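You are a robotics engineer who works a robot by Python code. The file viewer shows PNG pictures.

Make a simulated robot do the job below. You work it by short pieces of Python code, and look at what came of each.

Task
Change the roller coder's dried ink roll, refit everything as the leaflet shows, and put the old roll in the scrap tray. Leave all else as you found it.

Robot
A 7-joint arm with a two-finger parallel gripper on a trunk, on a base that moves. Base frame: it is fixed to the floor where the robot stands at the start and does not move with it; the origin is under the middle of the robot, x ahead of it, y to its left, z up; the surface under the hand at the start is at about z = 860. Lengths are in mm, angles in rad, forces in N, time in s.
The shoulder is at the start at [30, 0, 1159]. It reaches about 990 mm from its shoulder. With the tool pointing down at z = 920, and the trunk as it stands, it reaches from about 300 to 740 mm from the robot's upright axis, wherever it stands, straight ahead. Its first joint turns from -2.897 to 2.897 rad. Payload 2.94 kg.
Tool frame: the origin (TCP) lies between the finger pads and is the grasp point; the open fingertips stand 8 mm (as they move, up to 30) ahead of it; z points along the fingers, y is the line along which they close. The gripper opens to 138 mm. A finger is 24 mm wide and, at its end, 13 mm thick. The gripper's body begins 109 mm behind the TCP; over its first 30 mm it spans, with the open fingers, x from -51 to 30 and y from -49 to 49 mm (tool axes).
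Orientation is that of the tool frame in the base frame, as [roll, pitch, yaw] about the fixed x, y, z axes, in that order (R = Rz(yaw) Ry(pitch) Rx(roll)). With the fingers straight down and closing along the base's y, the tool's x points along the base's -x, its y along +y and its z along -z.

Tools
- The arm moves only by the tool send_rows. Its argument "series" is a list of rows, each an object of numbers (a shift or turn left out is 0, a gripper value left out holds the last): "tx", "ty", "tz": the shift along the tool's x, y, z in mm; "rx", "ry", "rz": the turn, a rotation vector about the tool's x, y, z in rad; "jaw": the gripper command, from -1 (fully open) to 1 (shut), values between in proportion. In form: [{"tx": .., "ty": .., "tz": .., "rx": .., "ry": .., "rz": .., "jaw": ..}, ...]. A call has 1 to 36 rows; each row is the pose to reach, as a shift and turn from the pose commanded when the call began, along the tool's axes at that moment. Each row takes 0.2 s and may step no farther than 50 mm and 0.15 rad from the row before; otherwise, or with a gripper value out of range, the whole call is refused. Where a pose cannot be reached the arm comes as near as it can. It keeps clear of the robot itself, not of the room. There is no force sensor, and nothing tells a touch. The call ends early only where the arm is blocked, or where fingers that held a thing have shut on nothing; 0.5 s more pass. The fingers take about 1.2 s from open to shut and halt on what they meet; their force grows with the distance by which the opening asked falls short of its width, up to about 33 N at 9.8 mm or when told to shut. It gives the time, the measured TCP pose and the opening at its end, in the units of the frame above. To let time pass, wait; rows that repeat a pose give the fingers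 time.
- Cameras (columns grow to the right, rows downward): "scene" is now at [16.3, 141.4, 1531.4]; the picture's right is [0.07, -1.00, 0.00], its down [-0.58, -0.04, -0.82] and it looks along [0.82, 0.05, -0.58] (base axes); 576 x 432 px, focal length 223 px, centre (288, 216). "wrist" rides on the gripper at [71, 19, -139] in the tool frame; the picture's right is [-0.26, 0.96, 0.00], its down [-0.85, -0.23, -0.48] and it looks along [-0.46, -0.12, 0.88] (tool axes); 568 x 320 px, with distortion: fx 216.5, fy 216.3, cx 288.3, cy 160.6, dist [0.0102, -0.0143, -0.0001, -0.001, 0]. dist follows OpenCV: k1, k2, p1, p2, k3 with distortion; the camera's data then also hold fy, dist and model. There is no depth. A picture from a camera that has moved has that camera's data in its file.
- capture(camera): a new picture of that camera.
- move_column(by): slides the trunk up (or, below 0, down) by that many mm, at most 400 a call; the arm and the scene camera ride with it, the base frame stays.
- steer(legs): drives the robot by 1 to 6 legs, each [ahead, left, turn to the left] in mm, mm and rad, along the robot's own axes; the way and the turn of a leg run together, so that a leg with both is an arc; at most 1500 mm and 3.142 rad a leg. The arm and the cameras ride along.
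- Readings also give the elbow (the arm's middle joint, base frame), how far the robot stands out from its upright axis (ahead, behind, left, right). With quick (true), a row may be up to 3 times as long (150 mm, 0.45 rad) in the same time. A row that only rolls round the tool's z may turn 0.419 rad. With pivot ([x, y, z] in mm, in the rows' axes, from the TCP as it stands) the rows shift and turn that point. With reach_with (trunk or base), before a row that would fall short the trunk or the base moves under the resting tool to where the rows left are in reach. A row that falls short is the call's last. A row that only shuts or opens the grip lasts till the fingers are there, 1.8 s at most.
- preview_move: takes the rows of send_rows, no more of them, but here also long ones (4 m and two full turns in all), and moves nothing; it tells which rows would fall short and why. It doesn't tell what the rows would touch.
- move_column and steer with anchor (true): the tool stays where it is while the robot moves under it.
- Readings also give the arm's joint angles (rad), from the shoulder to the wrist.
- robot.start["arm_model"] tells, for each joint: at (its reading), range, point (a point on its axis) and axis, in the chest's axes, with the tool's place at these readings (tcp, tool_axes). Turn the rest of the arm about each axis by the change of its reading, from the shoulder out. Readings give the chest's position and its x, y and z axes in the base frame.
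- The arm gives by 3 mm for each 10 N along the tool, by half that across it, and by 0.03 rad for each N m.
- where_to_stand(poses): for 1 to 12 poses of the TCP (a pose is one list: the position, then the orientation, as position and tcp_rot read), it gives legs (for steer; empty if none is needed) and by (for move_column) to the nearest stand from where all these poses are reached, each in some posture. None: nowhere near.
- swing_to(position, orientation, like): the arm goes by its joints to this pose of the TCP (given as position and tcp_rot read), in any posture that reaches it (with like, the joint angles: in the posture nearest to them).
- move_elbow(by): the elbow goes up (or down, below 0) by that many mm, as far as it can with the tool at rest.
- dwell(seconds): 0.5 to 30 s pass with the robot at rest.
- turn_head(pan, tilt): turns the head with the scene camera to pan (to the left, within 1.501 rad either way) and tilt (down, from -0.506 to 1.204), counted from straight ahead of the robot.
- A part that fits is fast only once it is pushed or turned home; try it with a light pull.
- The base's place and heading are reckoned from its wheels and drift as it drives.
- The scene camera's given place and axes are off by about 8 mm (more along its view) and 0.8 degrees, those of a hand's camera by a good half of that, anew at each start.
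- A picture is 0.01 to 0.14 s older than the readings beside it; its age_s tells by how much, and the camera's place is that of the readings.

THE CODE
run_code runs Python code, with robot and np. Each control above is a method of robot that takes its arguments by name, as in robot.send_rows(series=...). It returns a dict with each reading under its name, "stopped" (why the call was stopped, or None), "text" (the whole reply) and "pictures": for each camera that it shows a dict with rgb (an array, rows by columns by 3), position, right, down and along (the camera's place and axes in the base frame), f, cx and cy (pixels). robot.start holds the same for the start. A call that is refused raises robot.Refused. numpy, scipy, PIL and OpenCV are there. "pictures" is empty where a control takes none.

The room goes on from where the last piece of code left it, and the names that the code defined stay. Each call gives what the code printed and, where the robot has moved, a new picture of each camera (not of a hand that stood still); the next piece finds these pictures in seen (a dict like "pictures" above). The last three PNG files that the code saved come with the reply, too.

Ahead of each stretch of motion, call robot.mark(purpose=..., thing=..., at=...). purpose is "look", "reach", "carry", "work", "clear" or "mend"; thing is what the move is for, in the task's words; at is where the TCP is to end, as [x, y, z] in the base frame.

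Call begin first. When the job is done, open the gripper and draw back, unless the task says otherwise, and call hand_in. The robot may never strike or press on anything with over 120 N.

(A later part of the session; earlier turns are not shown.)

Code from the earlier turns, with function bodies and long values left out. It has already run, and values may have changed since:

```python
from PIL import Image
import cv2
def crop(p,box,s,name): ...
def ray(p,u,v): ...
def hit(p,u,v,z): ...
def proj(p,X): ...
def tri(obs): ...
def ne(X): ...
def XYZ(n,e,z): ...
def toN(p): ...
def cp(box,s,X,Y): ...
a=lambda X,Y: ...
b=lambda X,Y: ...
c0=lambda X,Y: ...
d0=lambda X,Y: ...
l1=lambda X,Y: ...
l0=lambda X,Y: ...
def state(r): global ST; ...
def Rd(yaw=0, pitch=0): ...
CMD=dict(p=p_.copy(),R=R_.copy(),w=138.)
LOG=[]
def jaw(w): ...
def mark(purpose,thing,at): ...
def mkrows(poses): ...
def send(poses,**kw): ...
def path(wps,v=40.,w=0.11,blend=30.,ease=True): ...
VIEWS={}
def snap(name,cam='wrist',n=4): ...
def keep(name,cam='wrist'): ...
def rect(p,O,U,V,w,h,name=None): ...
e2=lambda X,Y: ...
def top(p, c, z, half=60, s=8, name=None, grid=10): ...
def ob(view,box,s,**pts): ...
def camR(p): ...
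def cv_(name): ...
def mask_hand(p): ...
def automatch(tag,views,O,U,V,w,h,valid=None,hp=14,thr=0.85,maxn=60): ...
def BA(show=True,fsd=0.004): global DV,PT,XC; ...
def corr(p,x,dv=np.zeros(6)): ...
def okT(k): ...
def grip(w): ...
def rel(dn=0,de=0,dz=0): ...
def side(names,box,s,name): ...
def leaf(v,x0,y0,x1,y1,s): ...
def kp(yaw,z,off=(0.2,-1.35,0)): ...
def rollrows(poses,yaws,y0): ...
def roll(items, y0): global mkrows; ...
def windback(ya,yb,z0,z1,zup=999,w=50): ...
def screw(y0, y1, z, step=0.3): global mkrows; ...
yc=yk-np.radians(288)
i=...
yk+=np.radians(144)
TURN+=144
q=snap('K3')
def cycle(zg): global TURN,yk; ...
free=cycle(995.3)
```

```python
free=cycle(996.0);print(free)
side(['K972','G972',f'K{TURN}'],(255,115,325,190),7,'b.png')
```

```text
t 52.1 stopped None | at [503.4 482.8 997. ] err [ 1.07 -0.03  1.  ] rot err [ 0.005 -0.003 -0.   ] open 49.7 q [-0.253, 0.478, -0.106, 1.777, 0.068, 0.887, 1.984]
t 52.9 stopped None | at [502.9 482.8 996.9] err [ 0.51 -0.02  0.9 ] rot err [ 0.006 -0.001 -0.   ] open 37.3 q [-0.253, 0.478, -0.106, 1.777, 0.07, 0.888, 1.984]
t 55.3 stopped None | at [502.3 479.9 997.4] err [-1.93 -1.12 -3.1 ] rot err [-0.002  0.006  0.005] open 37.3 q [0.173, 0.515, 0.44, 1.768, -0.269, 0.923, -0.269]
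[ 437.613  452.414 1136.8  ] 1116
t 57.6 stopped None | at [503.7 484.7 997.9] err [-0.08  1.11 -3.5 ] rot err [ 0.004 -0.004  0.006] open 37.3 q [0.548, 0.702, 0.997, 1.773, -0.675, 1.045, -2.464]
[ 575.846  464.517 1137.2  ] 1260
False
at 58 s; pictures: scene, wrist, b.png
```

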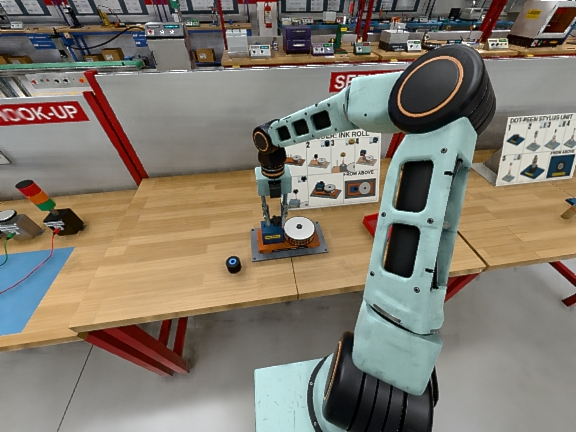

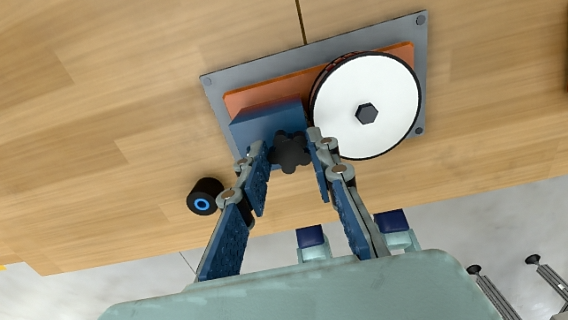

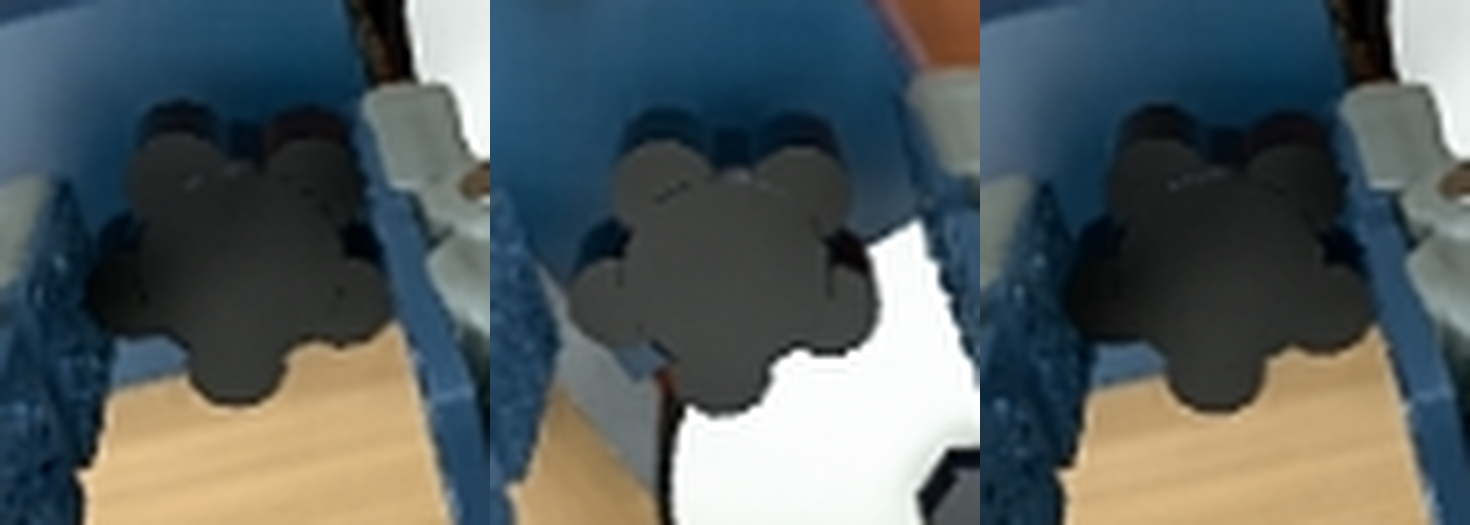

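```python
from scipy.ndimage import map_coordinates, gaussian_filter
from scipy.optimize import minimize
def gradimg(p):
    if 'G' not in p:
        im=np.sqrt(p['rgb'].astype(float))
        p['G']=cv2.resize(im,None,fx=4,fy=4,interpolation=cv2.INTER_CUBIC)
    return p['G']
def samp(G,uv): return np.stack([map_coordinates(G[...,c],[uv[:,1]*4-.5,uv[:,0]*4-.5],order=1,mode='nearest') for c in range(3)],1)
def circ(c,r,n=40,a0=0,a1=2*np.pi):
    a=np.linspace(a0,a1,n,endpoint=False);d=np.stack([np.cos(a),np.sin(a),0*a],1)
    return np.array(c,float)+r*d,np.stack([-d[:,1],d[:,0],0*a],1)
def seg(A,B,n=30):
    A=np.array(A,float);B=np.array(B,float);t=np.linspace(.04,.96,n)[:,None]
    return A+t*(B-A),np.repeat([(B-A)/np.linalg.norm(B-A)],n,0)
def cat(L): return np.vstack([l[0] for l in L]),np.vstack([l[1] for l in L])
def escore(c,G,X,T,h=0.6,m=None):
    uv=proj(c,X);t=proj(c,X+.2*T)-uv;nn=np.stack([-t[:,1],t[:,0]],1);nn/=np.linalg.norm(nn,axis=1)[:,None]
    g=np.linalg.norm(samp(G,uv+h*nn)-samp(G,uv-h*nn),axis=1)
    g=np.sqrt(g+.05)
    return g.mean() if m is None else g[m].mean()
def knobmodel(c,ang,R=13.4,r=6.3):
    return cat([circ(np.array(c)+R*np.array([np.cos(a),np.sin(a),0]),r,16,a-1.3,a+1.45) for a in ang+np.arange(5)*2*np.pi/5])
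def fit(fun,x0,sc,hs=(1.5,0.6)):
    x=np.array(x0,float);sc=np.array(sc,float)
    for h in hs:
        s=minimize(lambda y:-fun(x+y*sc,h),np.zeros(len(x)),method='Nelder-Mead',options=dict(initial_simplex=np.vstack([np.zeros(len(x)),np.eye(len(x))]),xatol=.02,fatol=1e-5,maxiter=3000));x=x+s.x*sc
    return x,-s.fun
for k in ['W5','W9','W11','K1','W12','K3','G684','K972','G972','K1260']:
    G=gradimg(VIEWS[k]);c=cv_(k)
    # camera height from the wheel's white disc and the plate screws
    def f(x,h):
        return escore(c,G,*cat([circ((x[0],x[1],x[2]),51.3,80)]),h)
    xw,sw=fit(f,[505,401.6,931],[1,1,2],(3,1.5,.6))
    yaw=np.arctan2(-VIEWS[k]['tR'][0,1],VIEWS[k]['tR'][1,1])
    g=lambda x,h:escore(c,G,*knobmodel((x[0],x[1],x[2]),yaw-np.pi/2+x[3]),h)
    xk,sk=fit(g,[503.5,482,VIEWS[k]['tp'][2]-13.5,0],[1,1,2,.03])
    o=c['position'];d=xk[:3]-o;ax=np.array([xw[0]-1.5,xw[1]+80.3]);t=(ax-o[:2])@d[:2]/(d[:2]@d[:2])
    print(k,'wheel',xw.round(1),'knob',xk[:3].round(1),'ang',np.degrees(xk[3]).round(1),'z on axis',(o[2]+t*d[2]).round(1),round(sk,2))
```

```text
W5 wheel [503.4 401.9 936.1] knob [503.3 481.4 981. ] ang -0.2 z on axis 981.1 1.73
W9 wheel [507.1 404.1 935.7] knob [503.4 481.7 980.1] ang -0.0 z on axis 983.9 2.05
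W11 wheel [507.1 404.8 935.6] knob [505.5 480.9 980.6] ang 0.1 z on axis 989.0 2.39
K1 wheel [507.5 402.9 936.4] knob [504.4 480.7 982.1] ang 0.1 z on axis 984.2 2.12
W12 wheel [508.4 409.7 940.9] knob [506.1 482.6 981.2] ang 0.6 z on axis 995.2 2.31
K3 wheel [506.9 404.4 936.5] knob [503.9 482.2 983.5] ang 0.6 z on axis 985.3 2.1
G684 wheel [508.7 405.8 936.7] knob [505.8 481.2 982.1] ang 0.6 z on axis 992.2 2.33
K972 wheel [508.7 402.1 936.5] knob [505.6 480.2 984.3] ang 0.4 z on axis 986.4 2.13
G972 wheel [505.  405.9 937.4] knob [504.  482.4 982.7] ang 0.1 z on axis 988.8 2.37
K1260 wheel [507.8 402.7 936.1] knob [504.5 480.8 984.6] ang -0.2 z on axis 987.2 2.07
at 58 s; pictures: none, as the robot has not moved
```

```python
def cycle2(back,fwd,zg):
    global yk,TURN
    yc=yk-np.radians(back)
    r=windback(yk,yc,LOG[-1]['p'][2]-.3,zg,zup=max(999,zg+.5))
    if r['stopped']: return 'stop'
    snap(f'G{TURN}')
    r=grip(22)
    yk=yc;z0=LOG[-1]['p'][2]
    r=screw(yk,yk+np.radians(fwd),z0+4.2,step=0.39);yk+=np.radians(fwd);TURN+=fwd
    q=snap(f'K{TURN}');print(q['position'],TURN)
    if r['stopped']: return 'stop'
    return 'free' if LOG[-1]['p'][2]-CMD['p'][2]>-1.2 else None
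res=cycle2(288,312,997);print(res)
if not res: res=cycle2(360,360,998);print(res)
side(['K1260',f'K{TURN}'],(235,95,345,200),7,'b.png')
```

```text
t 61.5 stopped None | at [501.3 483.2 997.6] err [-1.04  0.44  0.6 ] rot err [ 0.005 -0.001  0.001] open 49.6 q [-0.26, 0.475, -0.115, 1.778, 0.072, 0.888, 1.979]
t 62.3 stopped None | at [501.5 483.3 997.8] err [-0.82  0.5   0.8 ] rot err [ 0.005 -0.001  0.001] open 37.0 q [-0.26, 0.475, -0.115, 1.778, 0.072, 0.89, 1.981]
t 65.9 stopped None | at [ 504.   484.  1006.8] err [0.82 0.51 4.8 ] rot err [-0.004  0.003  0.005] open 36.5 q [0.59, 0.752, 1.087, 1.758, -0.744, 1.112, -2.833]
[ 577.21  496.74 1143.3 ] 1572
free
at 66 s; pictures: scene, wrist, b.png
```

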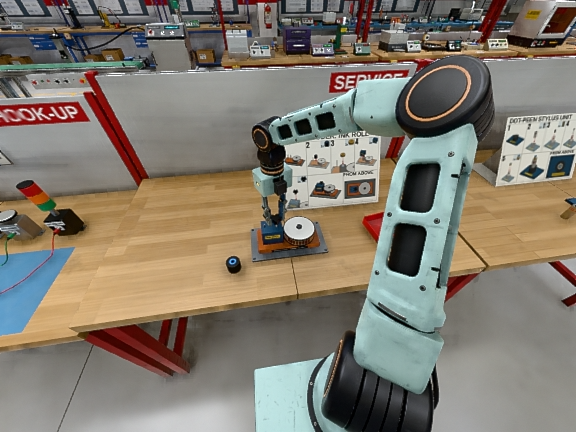

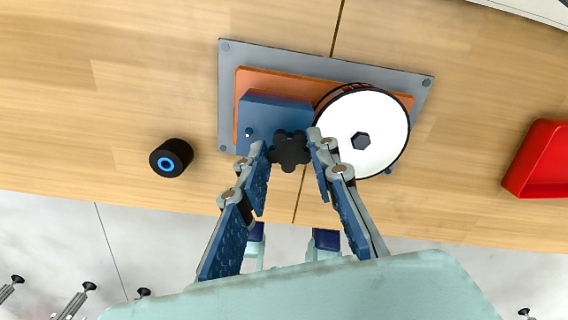

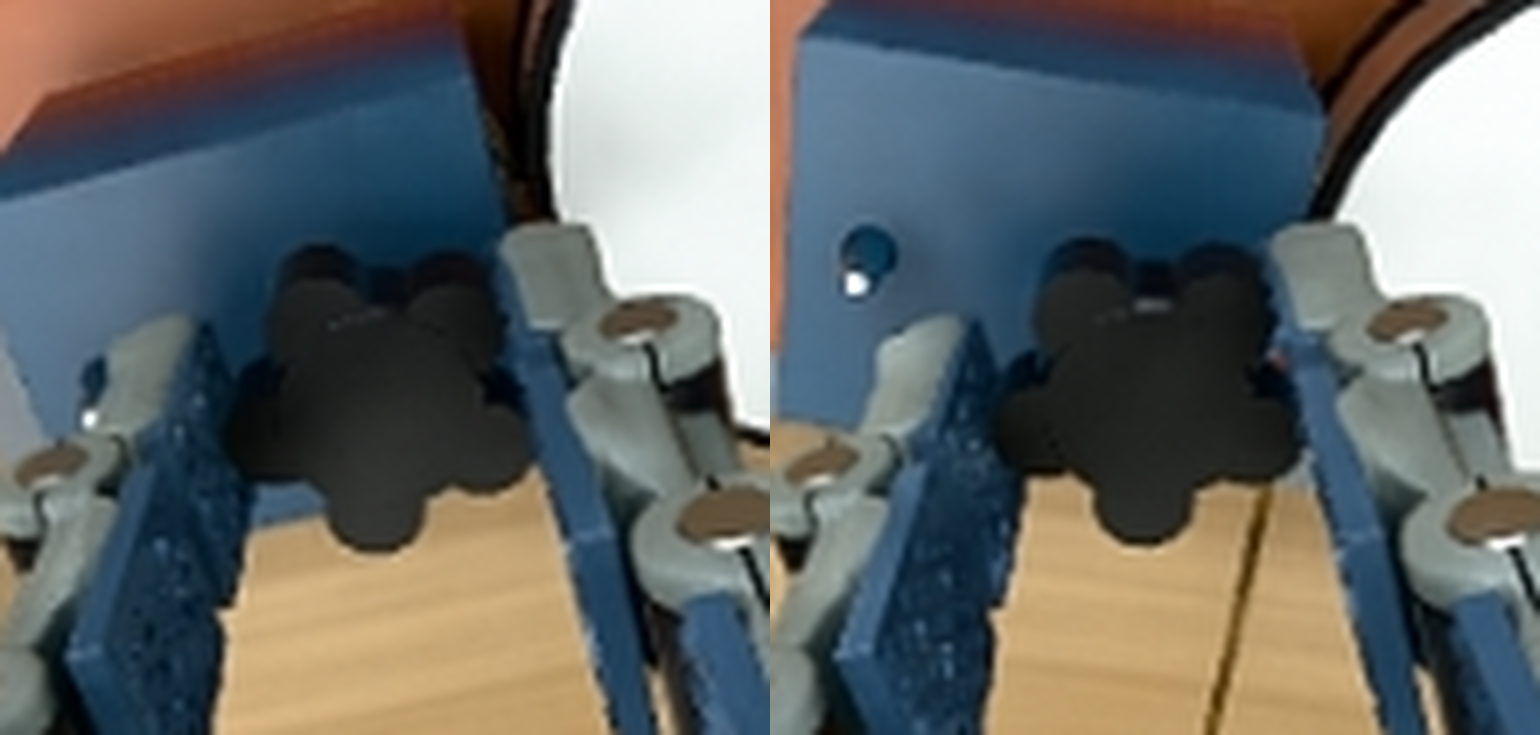

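```python
Y90=np.radians(91)
KP=np.array([605.,625,901.])
mark('carry','star knob',KP)
r=send(path([(rel(dz=22),CMD['R'],None)],v=10))
q=snap('W13');print(q['position'])
r=send(path([(rel(dz=20),CMD['R'],None),((KP[0],KP[1],1010),Rd(Y90+.25),None),((KP[0],KP[1],912),Rd(Y90),None)],v=42,w=0.135,blend=40))
q=snap('W14');print(q['position'])
crop(VIEWS['W13'],(200,50,380,185),8,'a.png')
```

```text
t 67.1 stopped None | at [ 503.9  484.4 1025.3] err [0.69 0.94 1.3 ] rot err [-0.003  0.002 -0.   ] open 36.5 q [0.606, 0.724, 1.114, 1.74, -0.71, 1.145, -2.85]
[ 577.984  496.512 1163.2  ]
t 71.2 stopped None | at [604.8 625.5 911.7] err [-0.2   0.53 -0.3 ] rot err [ 0.003 -0.004 -0.002] open 36.5 q [-0.073, 1.014, 0.552, 1.19, -0.529, 1.073, -0.927]
[ 585.913  552.365 1051.2  ]
at 71 s; pictures: scene, wrist, a.png
```

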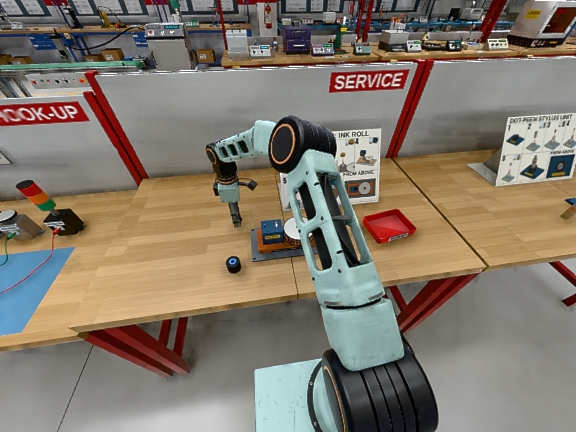

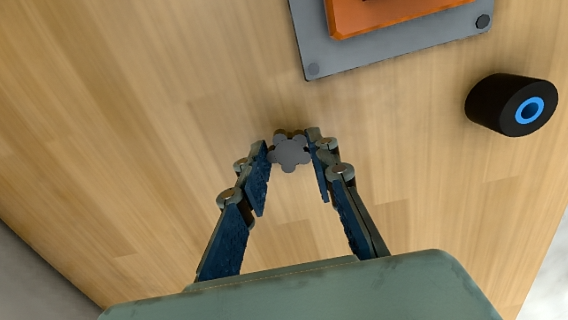

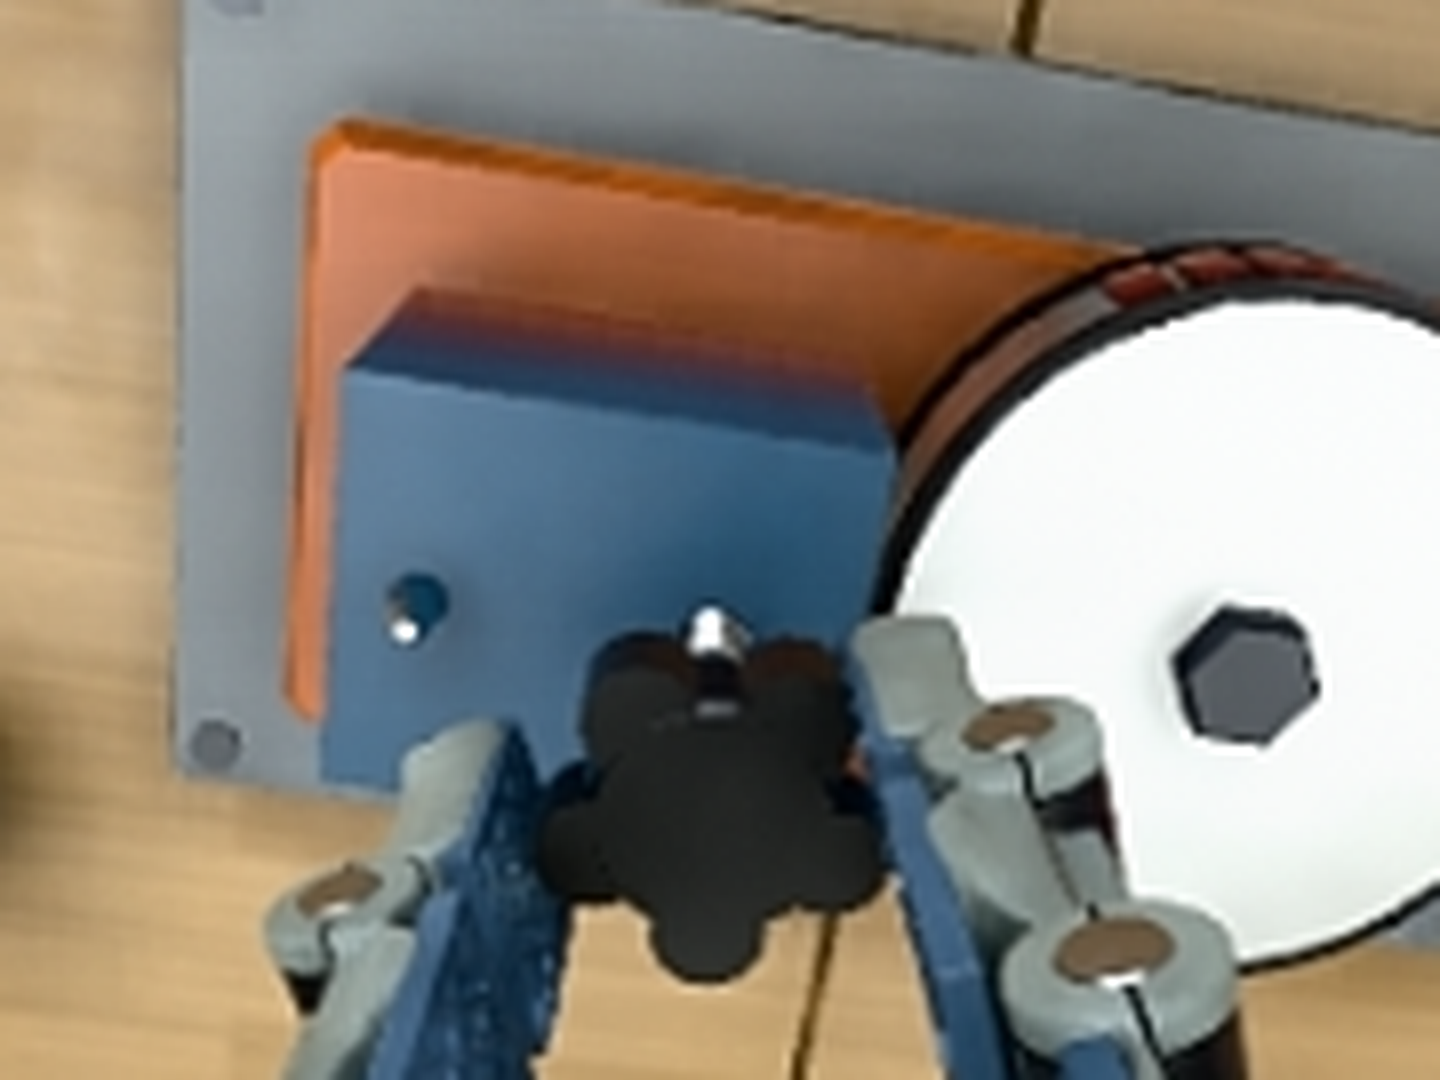

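```python
r=send([((KP[0],KP[1],z),Rd(Y90),None) for z in(907,903,900.5,899)])
q=snap('W15');print(q['position'])
side(['W14','W15'],(235,95,345,200),7,'b.png')
```

```text
t 72.1 stopped None | at [605.1 625.  900.2] err [ 0.08 -0.04  1.2 ] rot err [ 0.001 -0.004 -0.002] open 36.5 q [-0.077, 1.031, 0.545, 1.19, -0.534, 1.056, -0.925]
[ 588.804  551.952 1039.7  ]
at 72 s; pictures: scene, wrist, b.png
```

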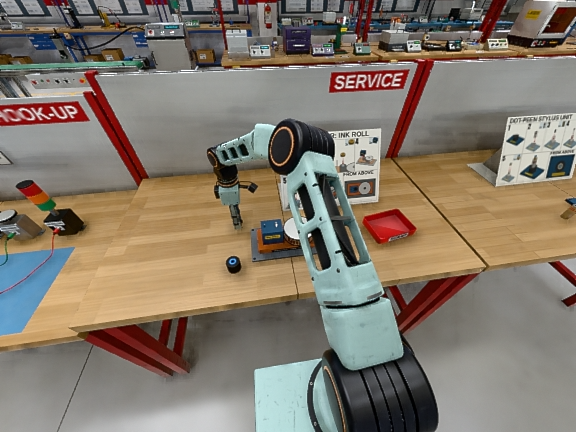

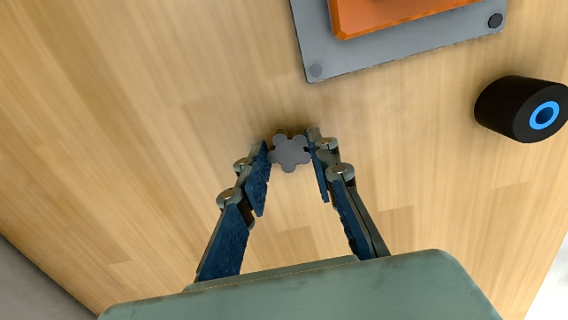

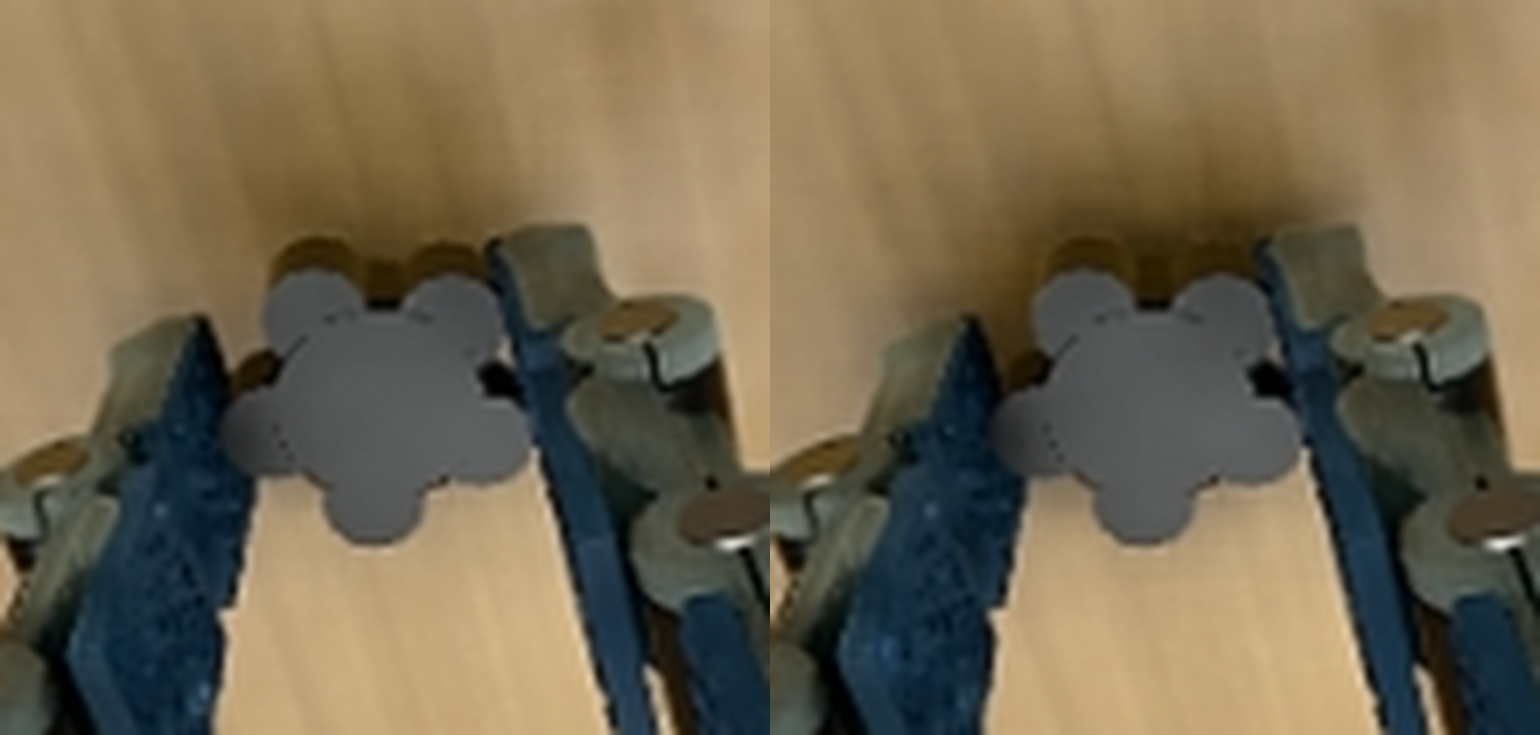

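```python
r=send([((KP[0],KP[1],897.3),Rd(Y90),None)])
if LOG[-1]['p'][2]>899.2:
    KZ=LOG[-1]['p'][2]
    mark('clear','star knob',(KP[0],KP[1],950))
    r=grip(56)
    q=snap('W16');side(['W15','W16'],(235,95,345,200),7,'b.png')
```

```text
t 72.4 stopped None | at [605.  625.  900.2] err [0.01 0.03 2.9 ] rot err [ 0.001 -0.004 -0.002] open 36.5 q [-0.077, 1.031, 0.545, 1.19, -0.536, 1.054, -0.925]
t 73.2 stopped None | at [604.4 625.  898.2] err [-0.63 -0.02  0.9 ] rot err [ 0.001 -0.004 -0.002] open 55.7 q [-0.077, 1.033, 0.543, 1.194, -0.536, 1.049, -0.923]
at 73 s; pictures: scene, wrist, b.png
```

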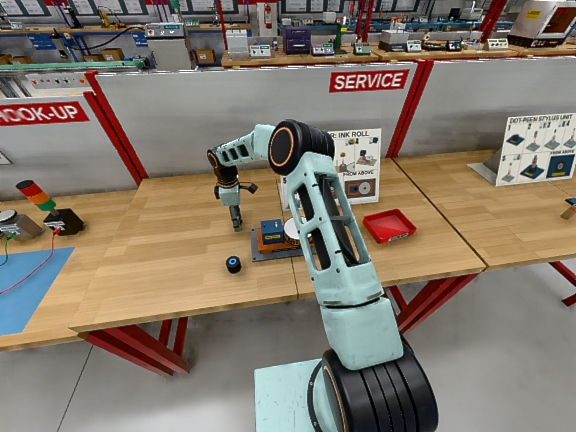

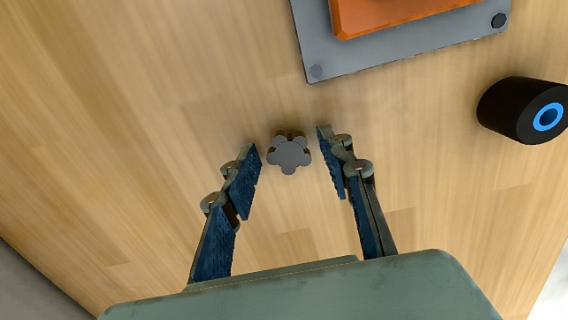

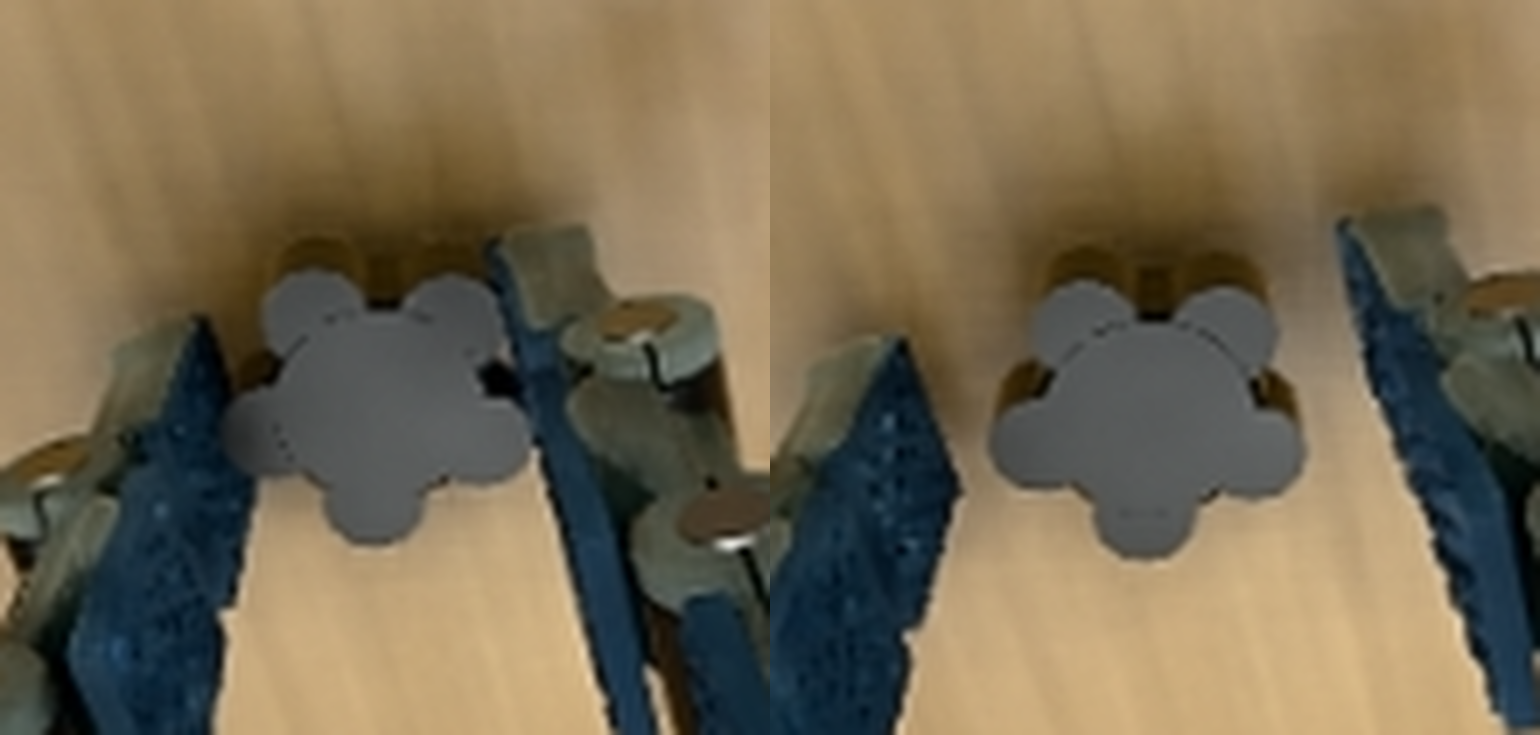

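```python
HG=np.array([503.5,501.5,957.])
mark('reach','hood',HG)
r=send(path([((KP[0],KP[1],1008),Rd(Y90),66),((HG[0],HG[1],1025),Rd(Y90),78),((HG[0],HG[1],1000),Rd(Y90),78)],v=42,blend=[45,20]))
q=snap('H0');print(q['position'])
crop(q,(190,10,410,190),6,'a.png')
Image.fromarray(top(cv_('H0'),(503,498),952.5,50,10)).save('b.png')
```

```text
t 75.6 stopped None | at [ 502.6  503.  1001.5] err [-0.92  1.5   1.5 ] rot err [ 0.004  0.001 -0.001] open 78.9 q [0.265, 0.56, 0.627, 1.752, -0.387, 0.955, -1.072]
[ 486.809  430.193 1140.7  ]
at 76 s; pictures: scene, wrist, a.png, b.png
```

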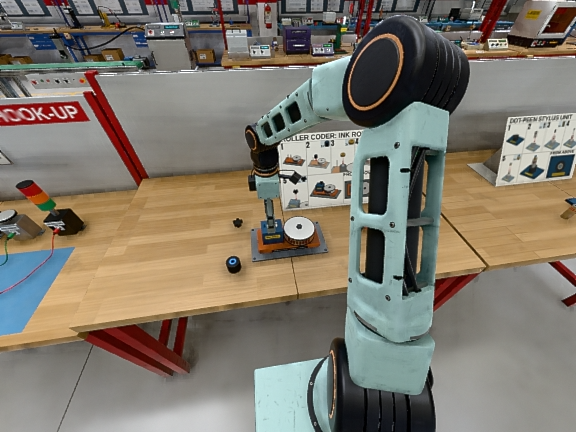

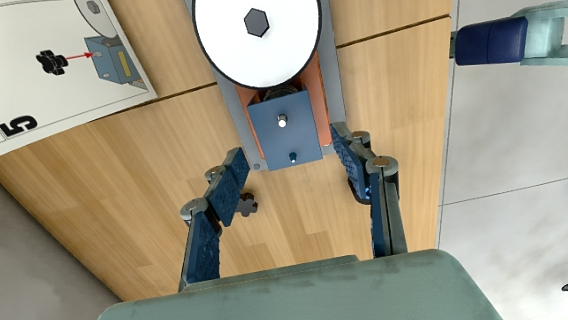

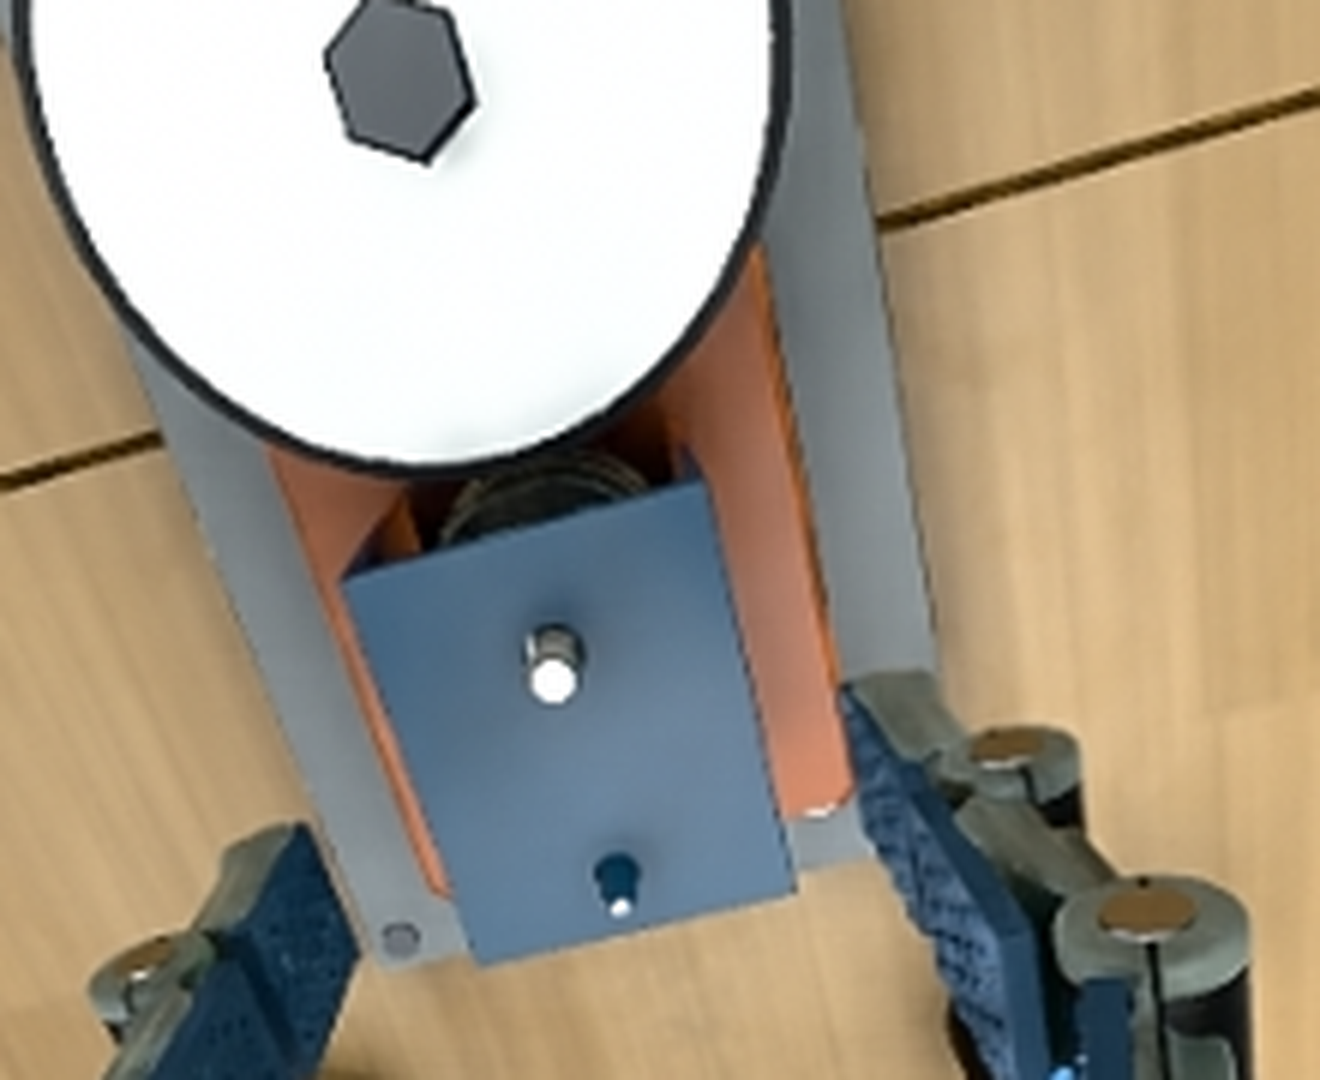

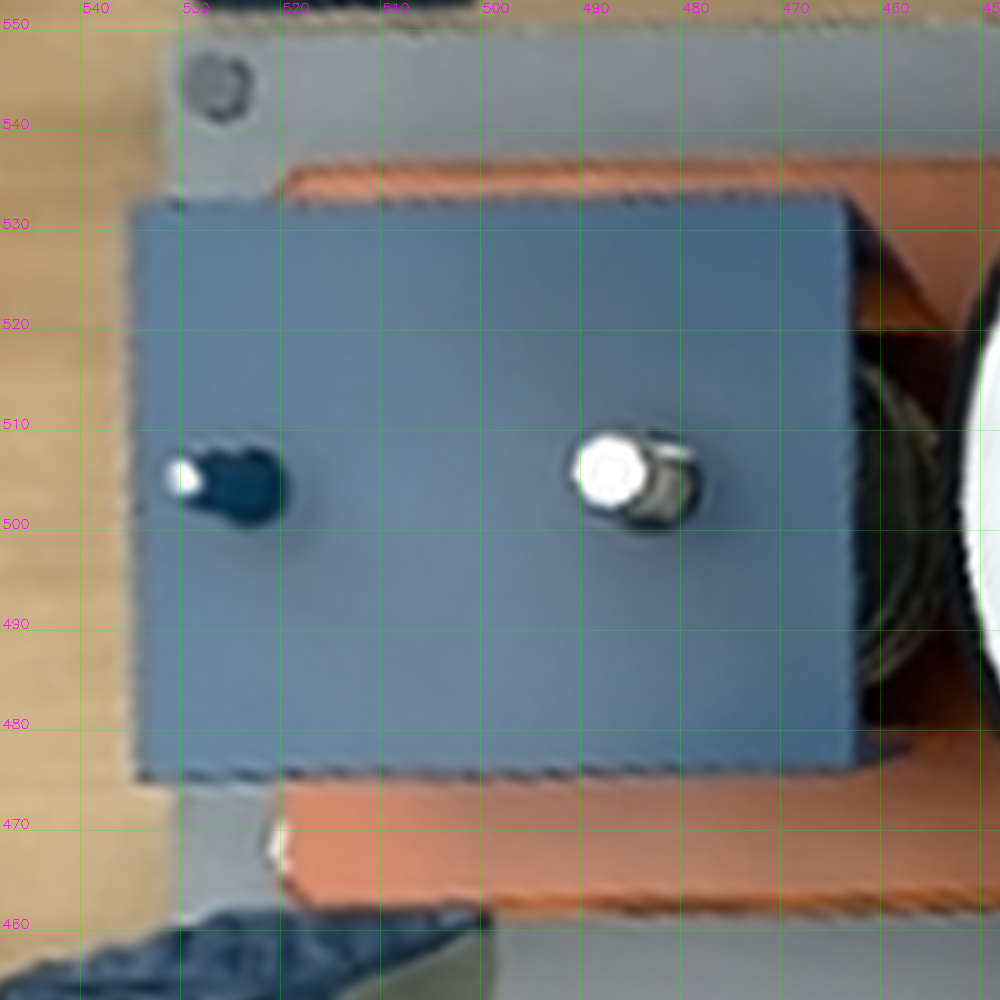

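```python
ob('H0',(190,10),6,sBL=(401,939),pin=(620,906),spin=(553,680),hFR=(705,478),hBR=(340,582),hBL=(479,968),hFL=(797,892),hexa=(399,77))
ob('W13',(200,50),8,pin=(405,630),sFL=(216,743),hexa=(1253,688),hBL=(344,368))
HG=np.array([503.8,501.5,957.])
r=send(path([(HG,Rd(Y90),72)],v=16))
q=snap('H1');print(q['position'])
r=grip(42)
q=snap('H2');print(q['position'])
HP=np.array([520.,700,930])
mark('carry','hood',HP)
r=send([(HG+[0,0,d],Rd(Y90),None) for d in(3,8,13,16)])
q=snap('H3');print(q['position'])
side(['H1','H2','H3'],(225,80,355,215),4,'a.png')
```

```text
t 77.1 stopped None | at [504.5 501.2 957.8] err [ 0.65 -0.31  0.8 ] rot err [0.003 0.003 0.   ] open 73.3 q [0.251, 0.635, 0.606, 1.782, -0.452, 0.869, -1.025]
[ 486.922  428.776 1096.5  ]
t 77.8 stopped None | at [504.3 501.3 957.9] err [ 0.52 -0.16  0.9 ] rot err [0.003 0.003 0.   ] open 58.0 q [0.251, 0.635, 0.606, 1.782, -0.452, 0.869, -1.025]
[ 486.783  428.92  1096.6  ]
t 79.0 stopped None | at [503.9 503.  973.2] err [0.05 1.48 0.2 ] rot err [0.003 0.004 0.   ] open 58.0 q [0.26, 0.611, 0.62, 1.772, -0.433, 0.901, -1.037]
[ 487.626  428.62  1111.5  ]
at 79 s; pictures: scene, wrist, a.png
```

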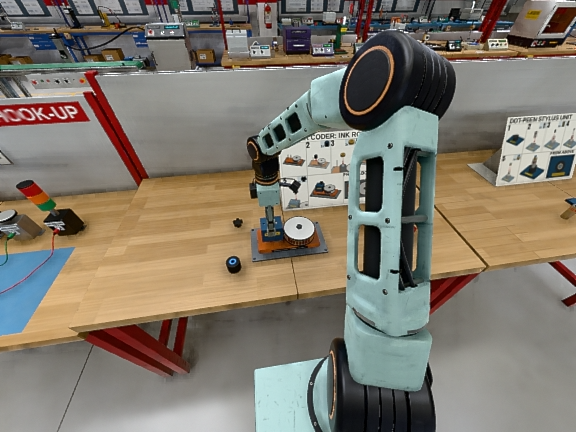

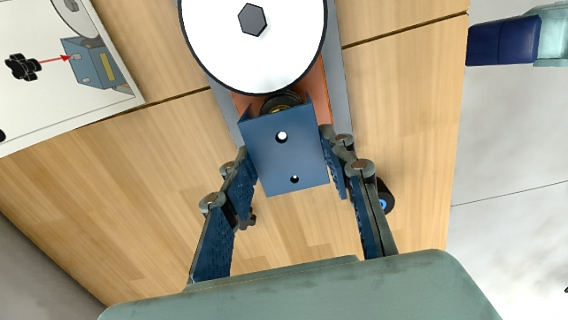

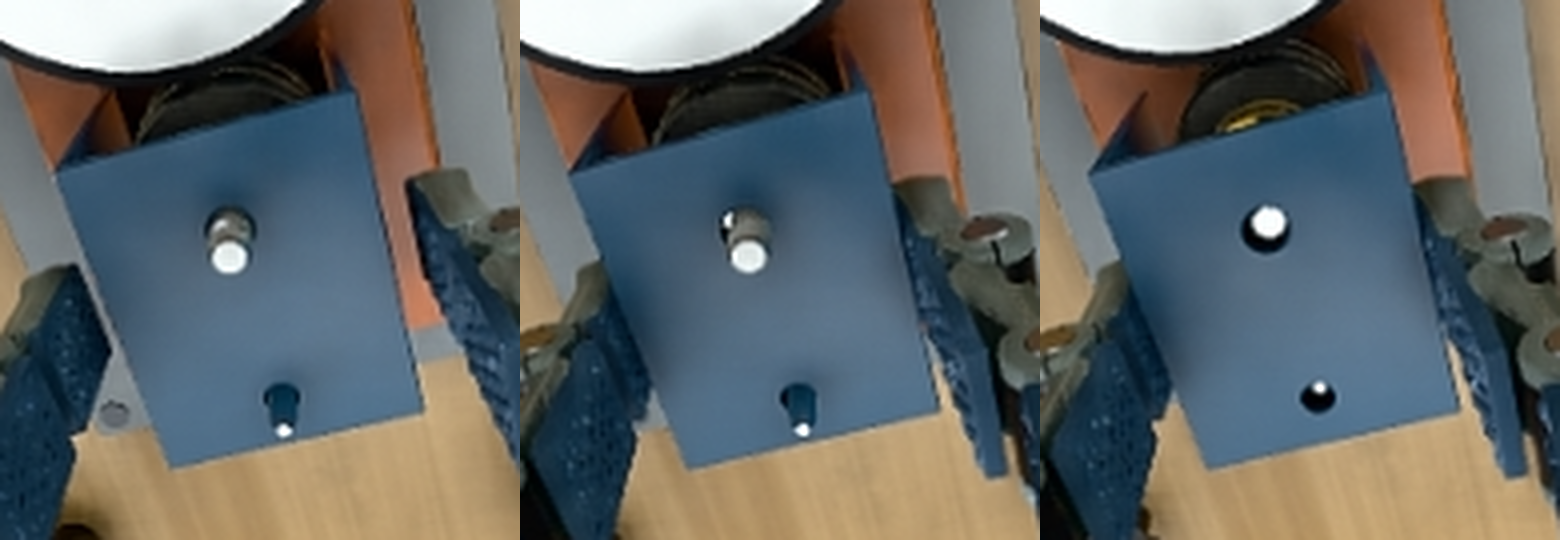

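```python
def zon(c,u,v,xy):
    o,d=ray(c,u,v);t=(np.array(xy[:2])-o[:2])@d[:2]/(d[:2]@d[:2]);return (o+t*d).round(1)
print(zon(cv_('W1'),368+790/6,90+450/6,PT['hFL']),zon(cv_('W9'),165+381/5,10+476/5,PT['hBL']),zon(cv_('W13'),200+415/8,50+287/8,PT['hBL']),zon(cv_('W3'),200+586/5,355/5,PT['hFR']))
HP=np.array([515.,705,928])
r=send(path([((HG[0],HG[1],1055),Rd(Y90),None),((HP[0],HP[1],1040),Rd(Y90),None),((HP[0],HP[1],942),Rd(Y90),None)],v=38,blend=[30,50]))
q=snap('H4');print(q['position'])
```

```text
[475.1 532.4 890. ] [531.2 533.3 892. ] [531.7 534.1 884.2] [476.4 461.1 896.2]
t 81.8 stopped None | at [514.9 705.  946.2] err [-0.09  0.02  4.2 ] rot err [0.003 0.003 0.   ] open 58.0 q [-0.182, 0.857, 0.595, 1.415, -0.513, 1.026, -0.703]
[ 497.15   631.973 1084.3  ]
at 82 s; pictures: scene, wrist
```

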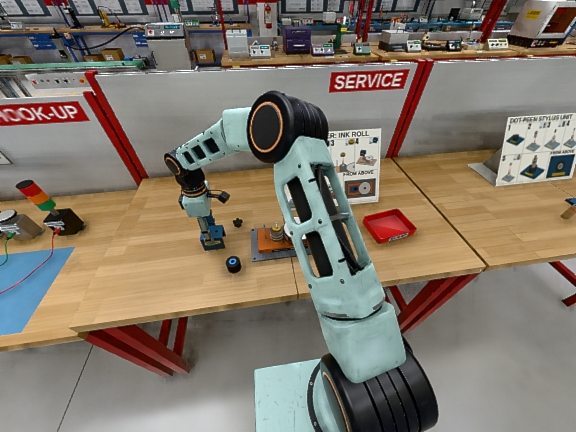

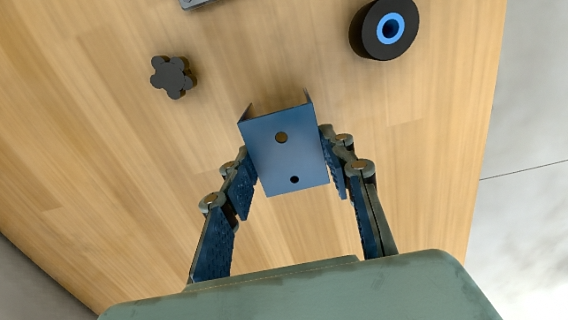

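```python
print(toN(seen['wrist'])['position'],LOG[-1]['r']['chest position'])
r=send([((HP[0],HP[1],z),Rd(Y90),None) for z in(938,934,930)])
if LOG[-1]['p'][2]<933:
    r=send([((HP[0],HP[1],z),Rd(Y90),None) for z in(927.5,925.5)])
q=snap('H5');print(q['position'])
```

```text
[ 497.15   631.973 1084.3  ] [269.0, 294.9, 1158.0]
t 82.8 stopped None | at [515.2 704.9 932.3] err [ 0.19 -0.12  2.3 ] rot err [0.003 0.003 0.   ] open 58.0 q [-0.188, 0.878, 0.585, 1.417, -0.522, 1.004, -0.696]
t 83.4 stopped None | at [516.1 704.9 927. ] err [ 1.11 -0.07  1.5 ] rot err [0.002 0.002 0.   ] open 58.0 q [-0.192, 0.885, 0.581, 1.417, -0.525, 0.998, -0.696]
[ 498.451  633.361 1066.3  ]
at 83 s; pictures: scene, wrist
```

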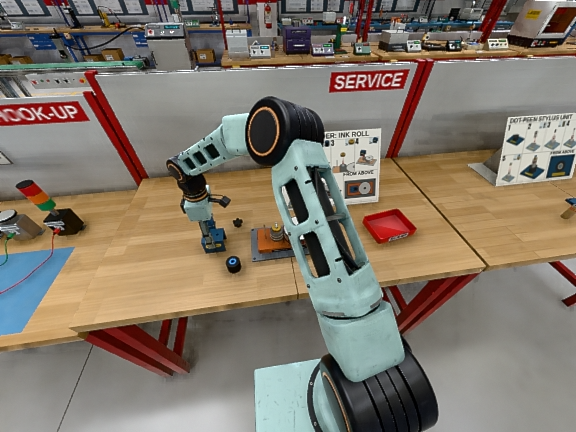

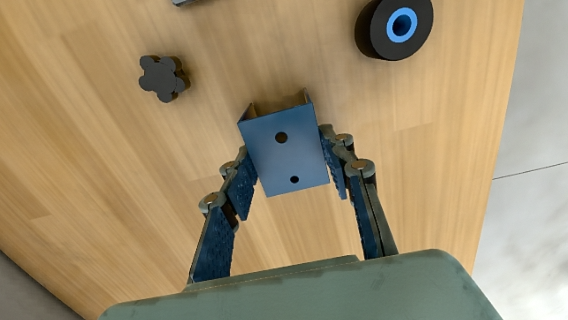

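```python
zp=LOG[-1]['p'][2];ok=False
for z in(923,920.5,918):
    r=send([((HP[0],HP[1],z),Rd(Y90),None)])
    if zp-LOG[-1]['p'][2]<1.0 or LOG[-1]['p'][2]-z>3: ok=True;break
    zp=LOG[-1]['p'][2]
if ok:
    HZ=LOG[-1]['p'].copy();q=snap('H6')
    mark('clear','hood',(HP[0],HP[1],990))
    r=grip(74);q=snap('H7')
    side(['H6','H7'],(225,80,355,215),5,'a.png')
S5=snap('S5','scene');crop(S5,(245,205,325,270),12,'b.png')
```

```text
t 83.8 stopped None | at [516.2 704.9 927. ] err [ 1.25 -0.07  4.  ] rot err [0.002 0.004 0.   ] open 58.0 q [-0.192, 0.887, 0.581, 1.412, -0.524, 1.0, -0.698]
t 84.6 stopped None | at [515.8 706.7 924.9] err [0.79 1.7  1.9 ] rot err [-0.     0.002  0.   ] open 73.9 q [-0.194, 0.888, 0.578, 1.419, -0.527, 0.991, -0.695]
at 85 s; pictures: scene, wrist, a.png, b.png
```

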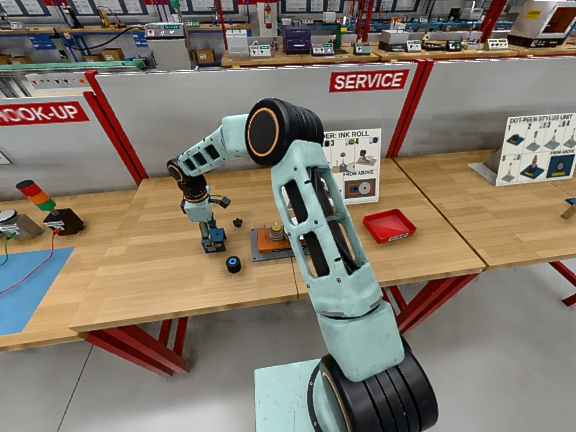

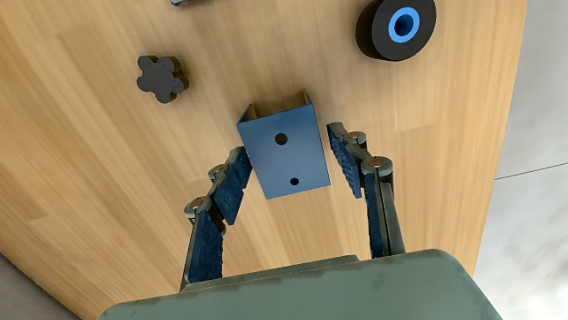

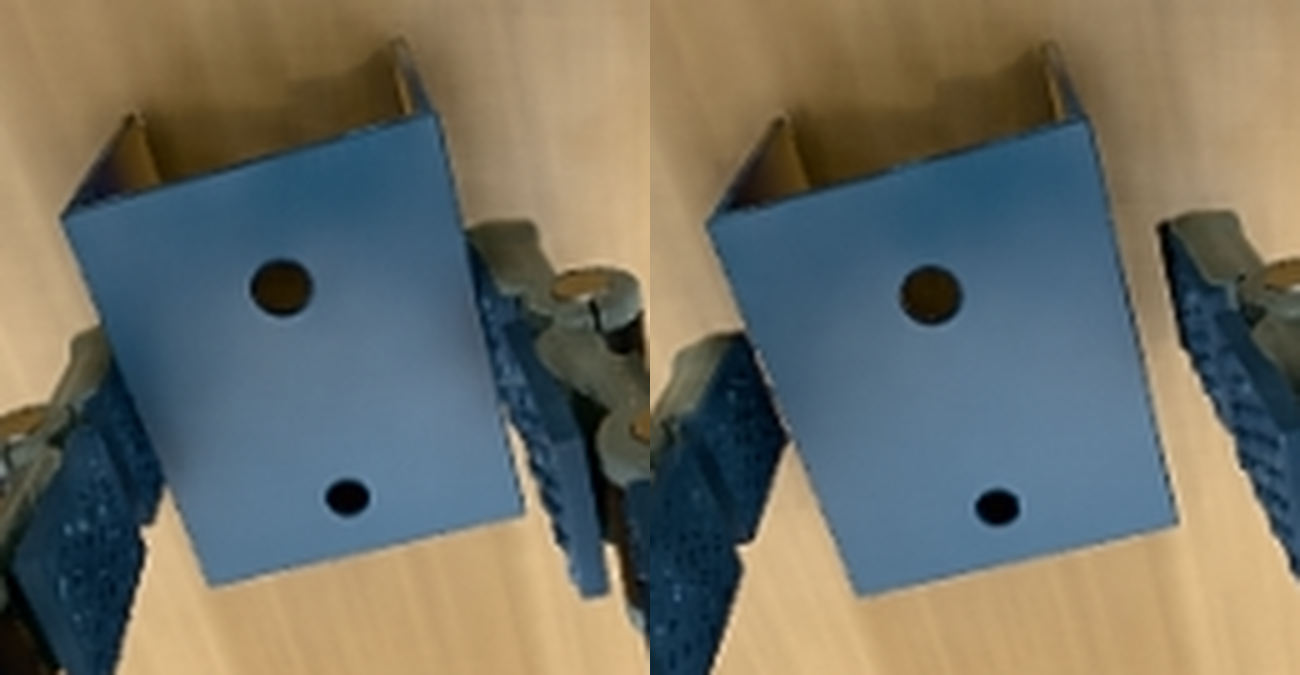

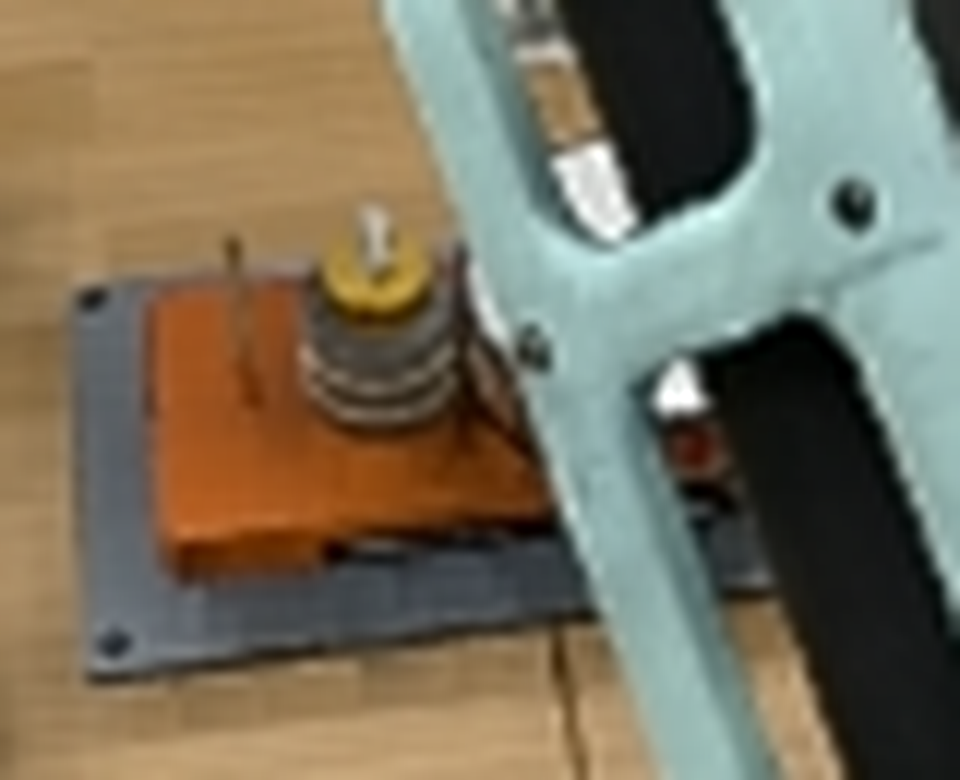

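```python
SP=np.array([503.8,482.0,0])
def sp(z,dn=0,de=0): return SP+[dn,de,z]
mark('reach','brass collar',sp(963))
r=send(path([((HP[0],HP[1],1015),Rd(Y90),74),(sp(1025),Rd(Y90),56),(sp(992),Rd(Y90),54)],v=42,blend=[45,25]))
q=snap('C0');print(q['position'])
crop(q,(210,20,370,180),7,'a.png')
Image.fromarray(top(cv_('C0'),(503,490),944,40,12)).save('b.png')
S6=snap('S6','scene');crop(S6,(245,195,325,270),12,'c.png')
```

```text
t 87.1 stopped None | at [503.7 484.7 993.2] err [-0.11  2.66  1.2 ] rot err [ 0.001 -0.005 -0.001] open 53.8 q [0.323, 0.569, 0.651, 1.777, -0.417, 0.932, -1.086]
[ 486.212  411.321 1131.8  ]
at 87 s; pictures: scene, wrist, a.png, b.png, c.png
```

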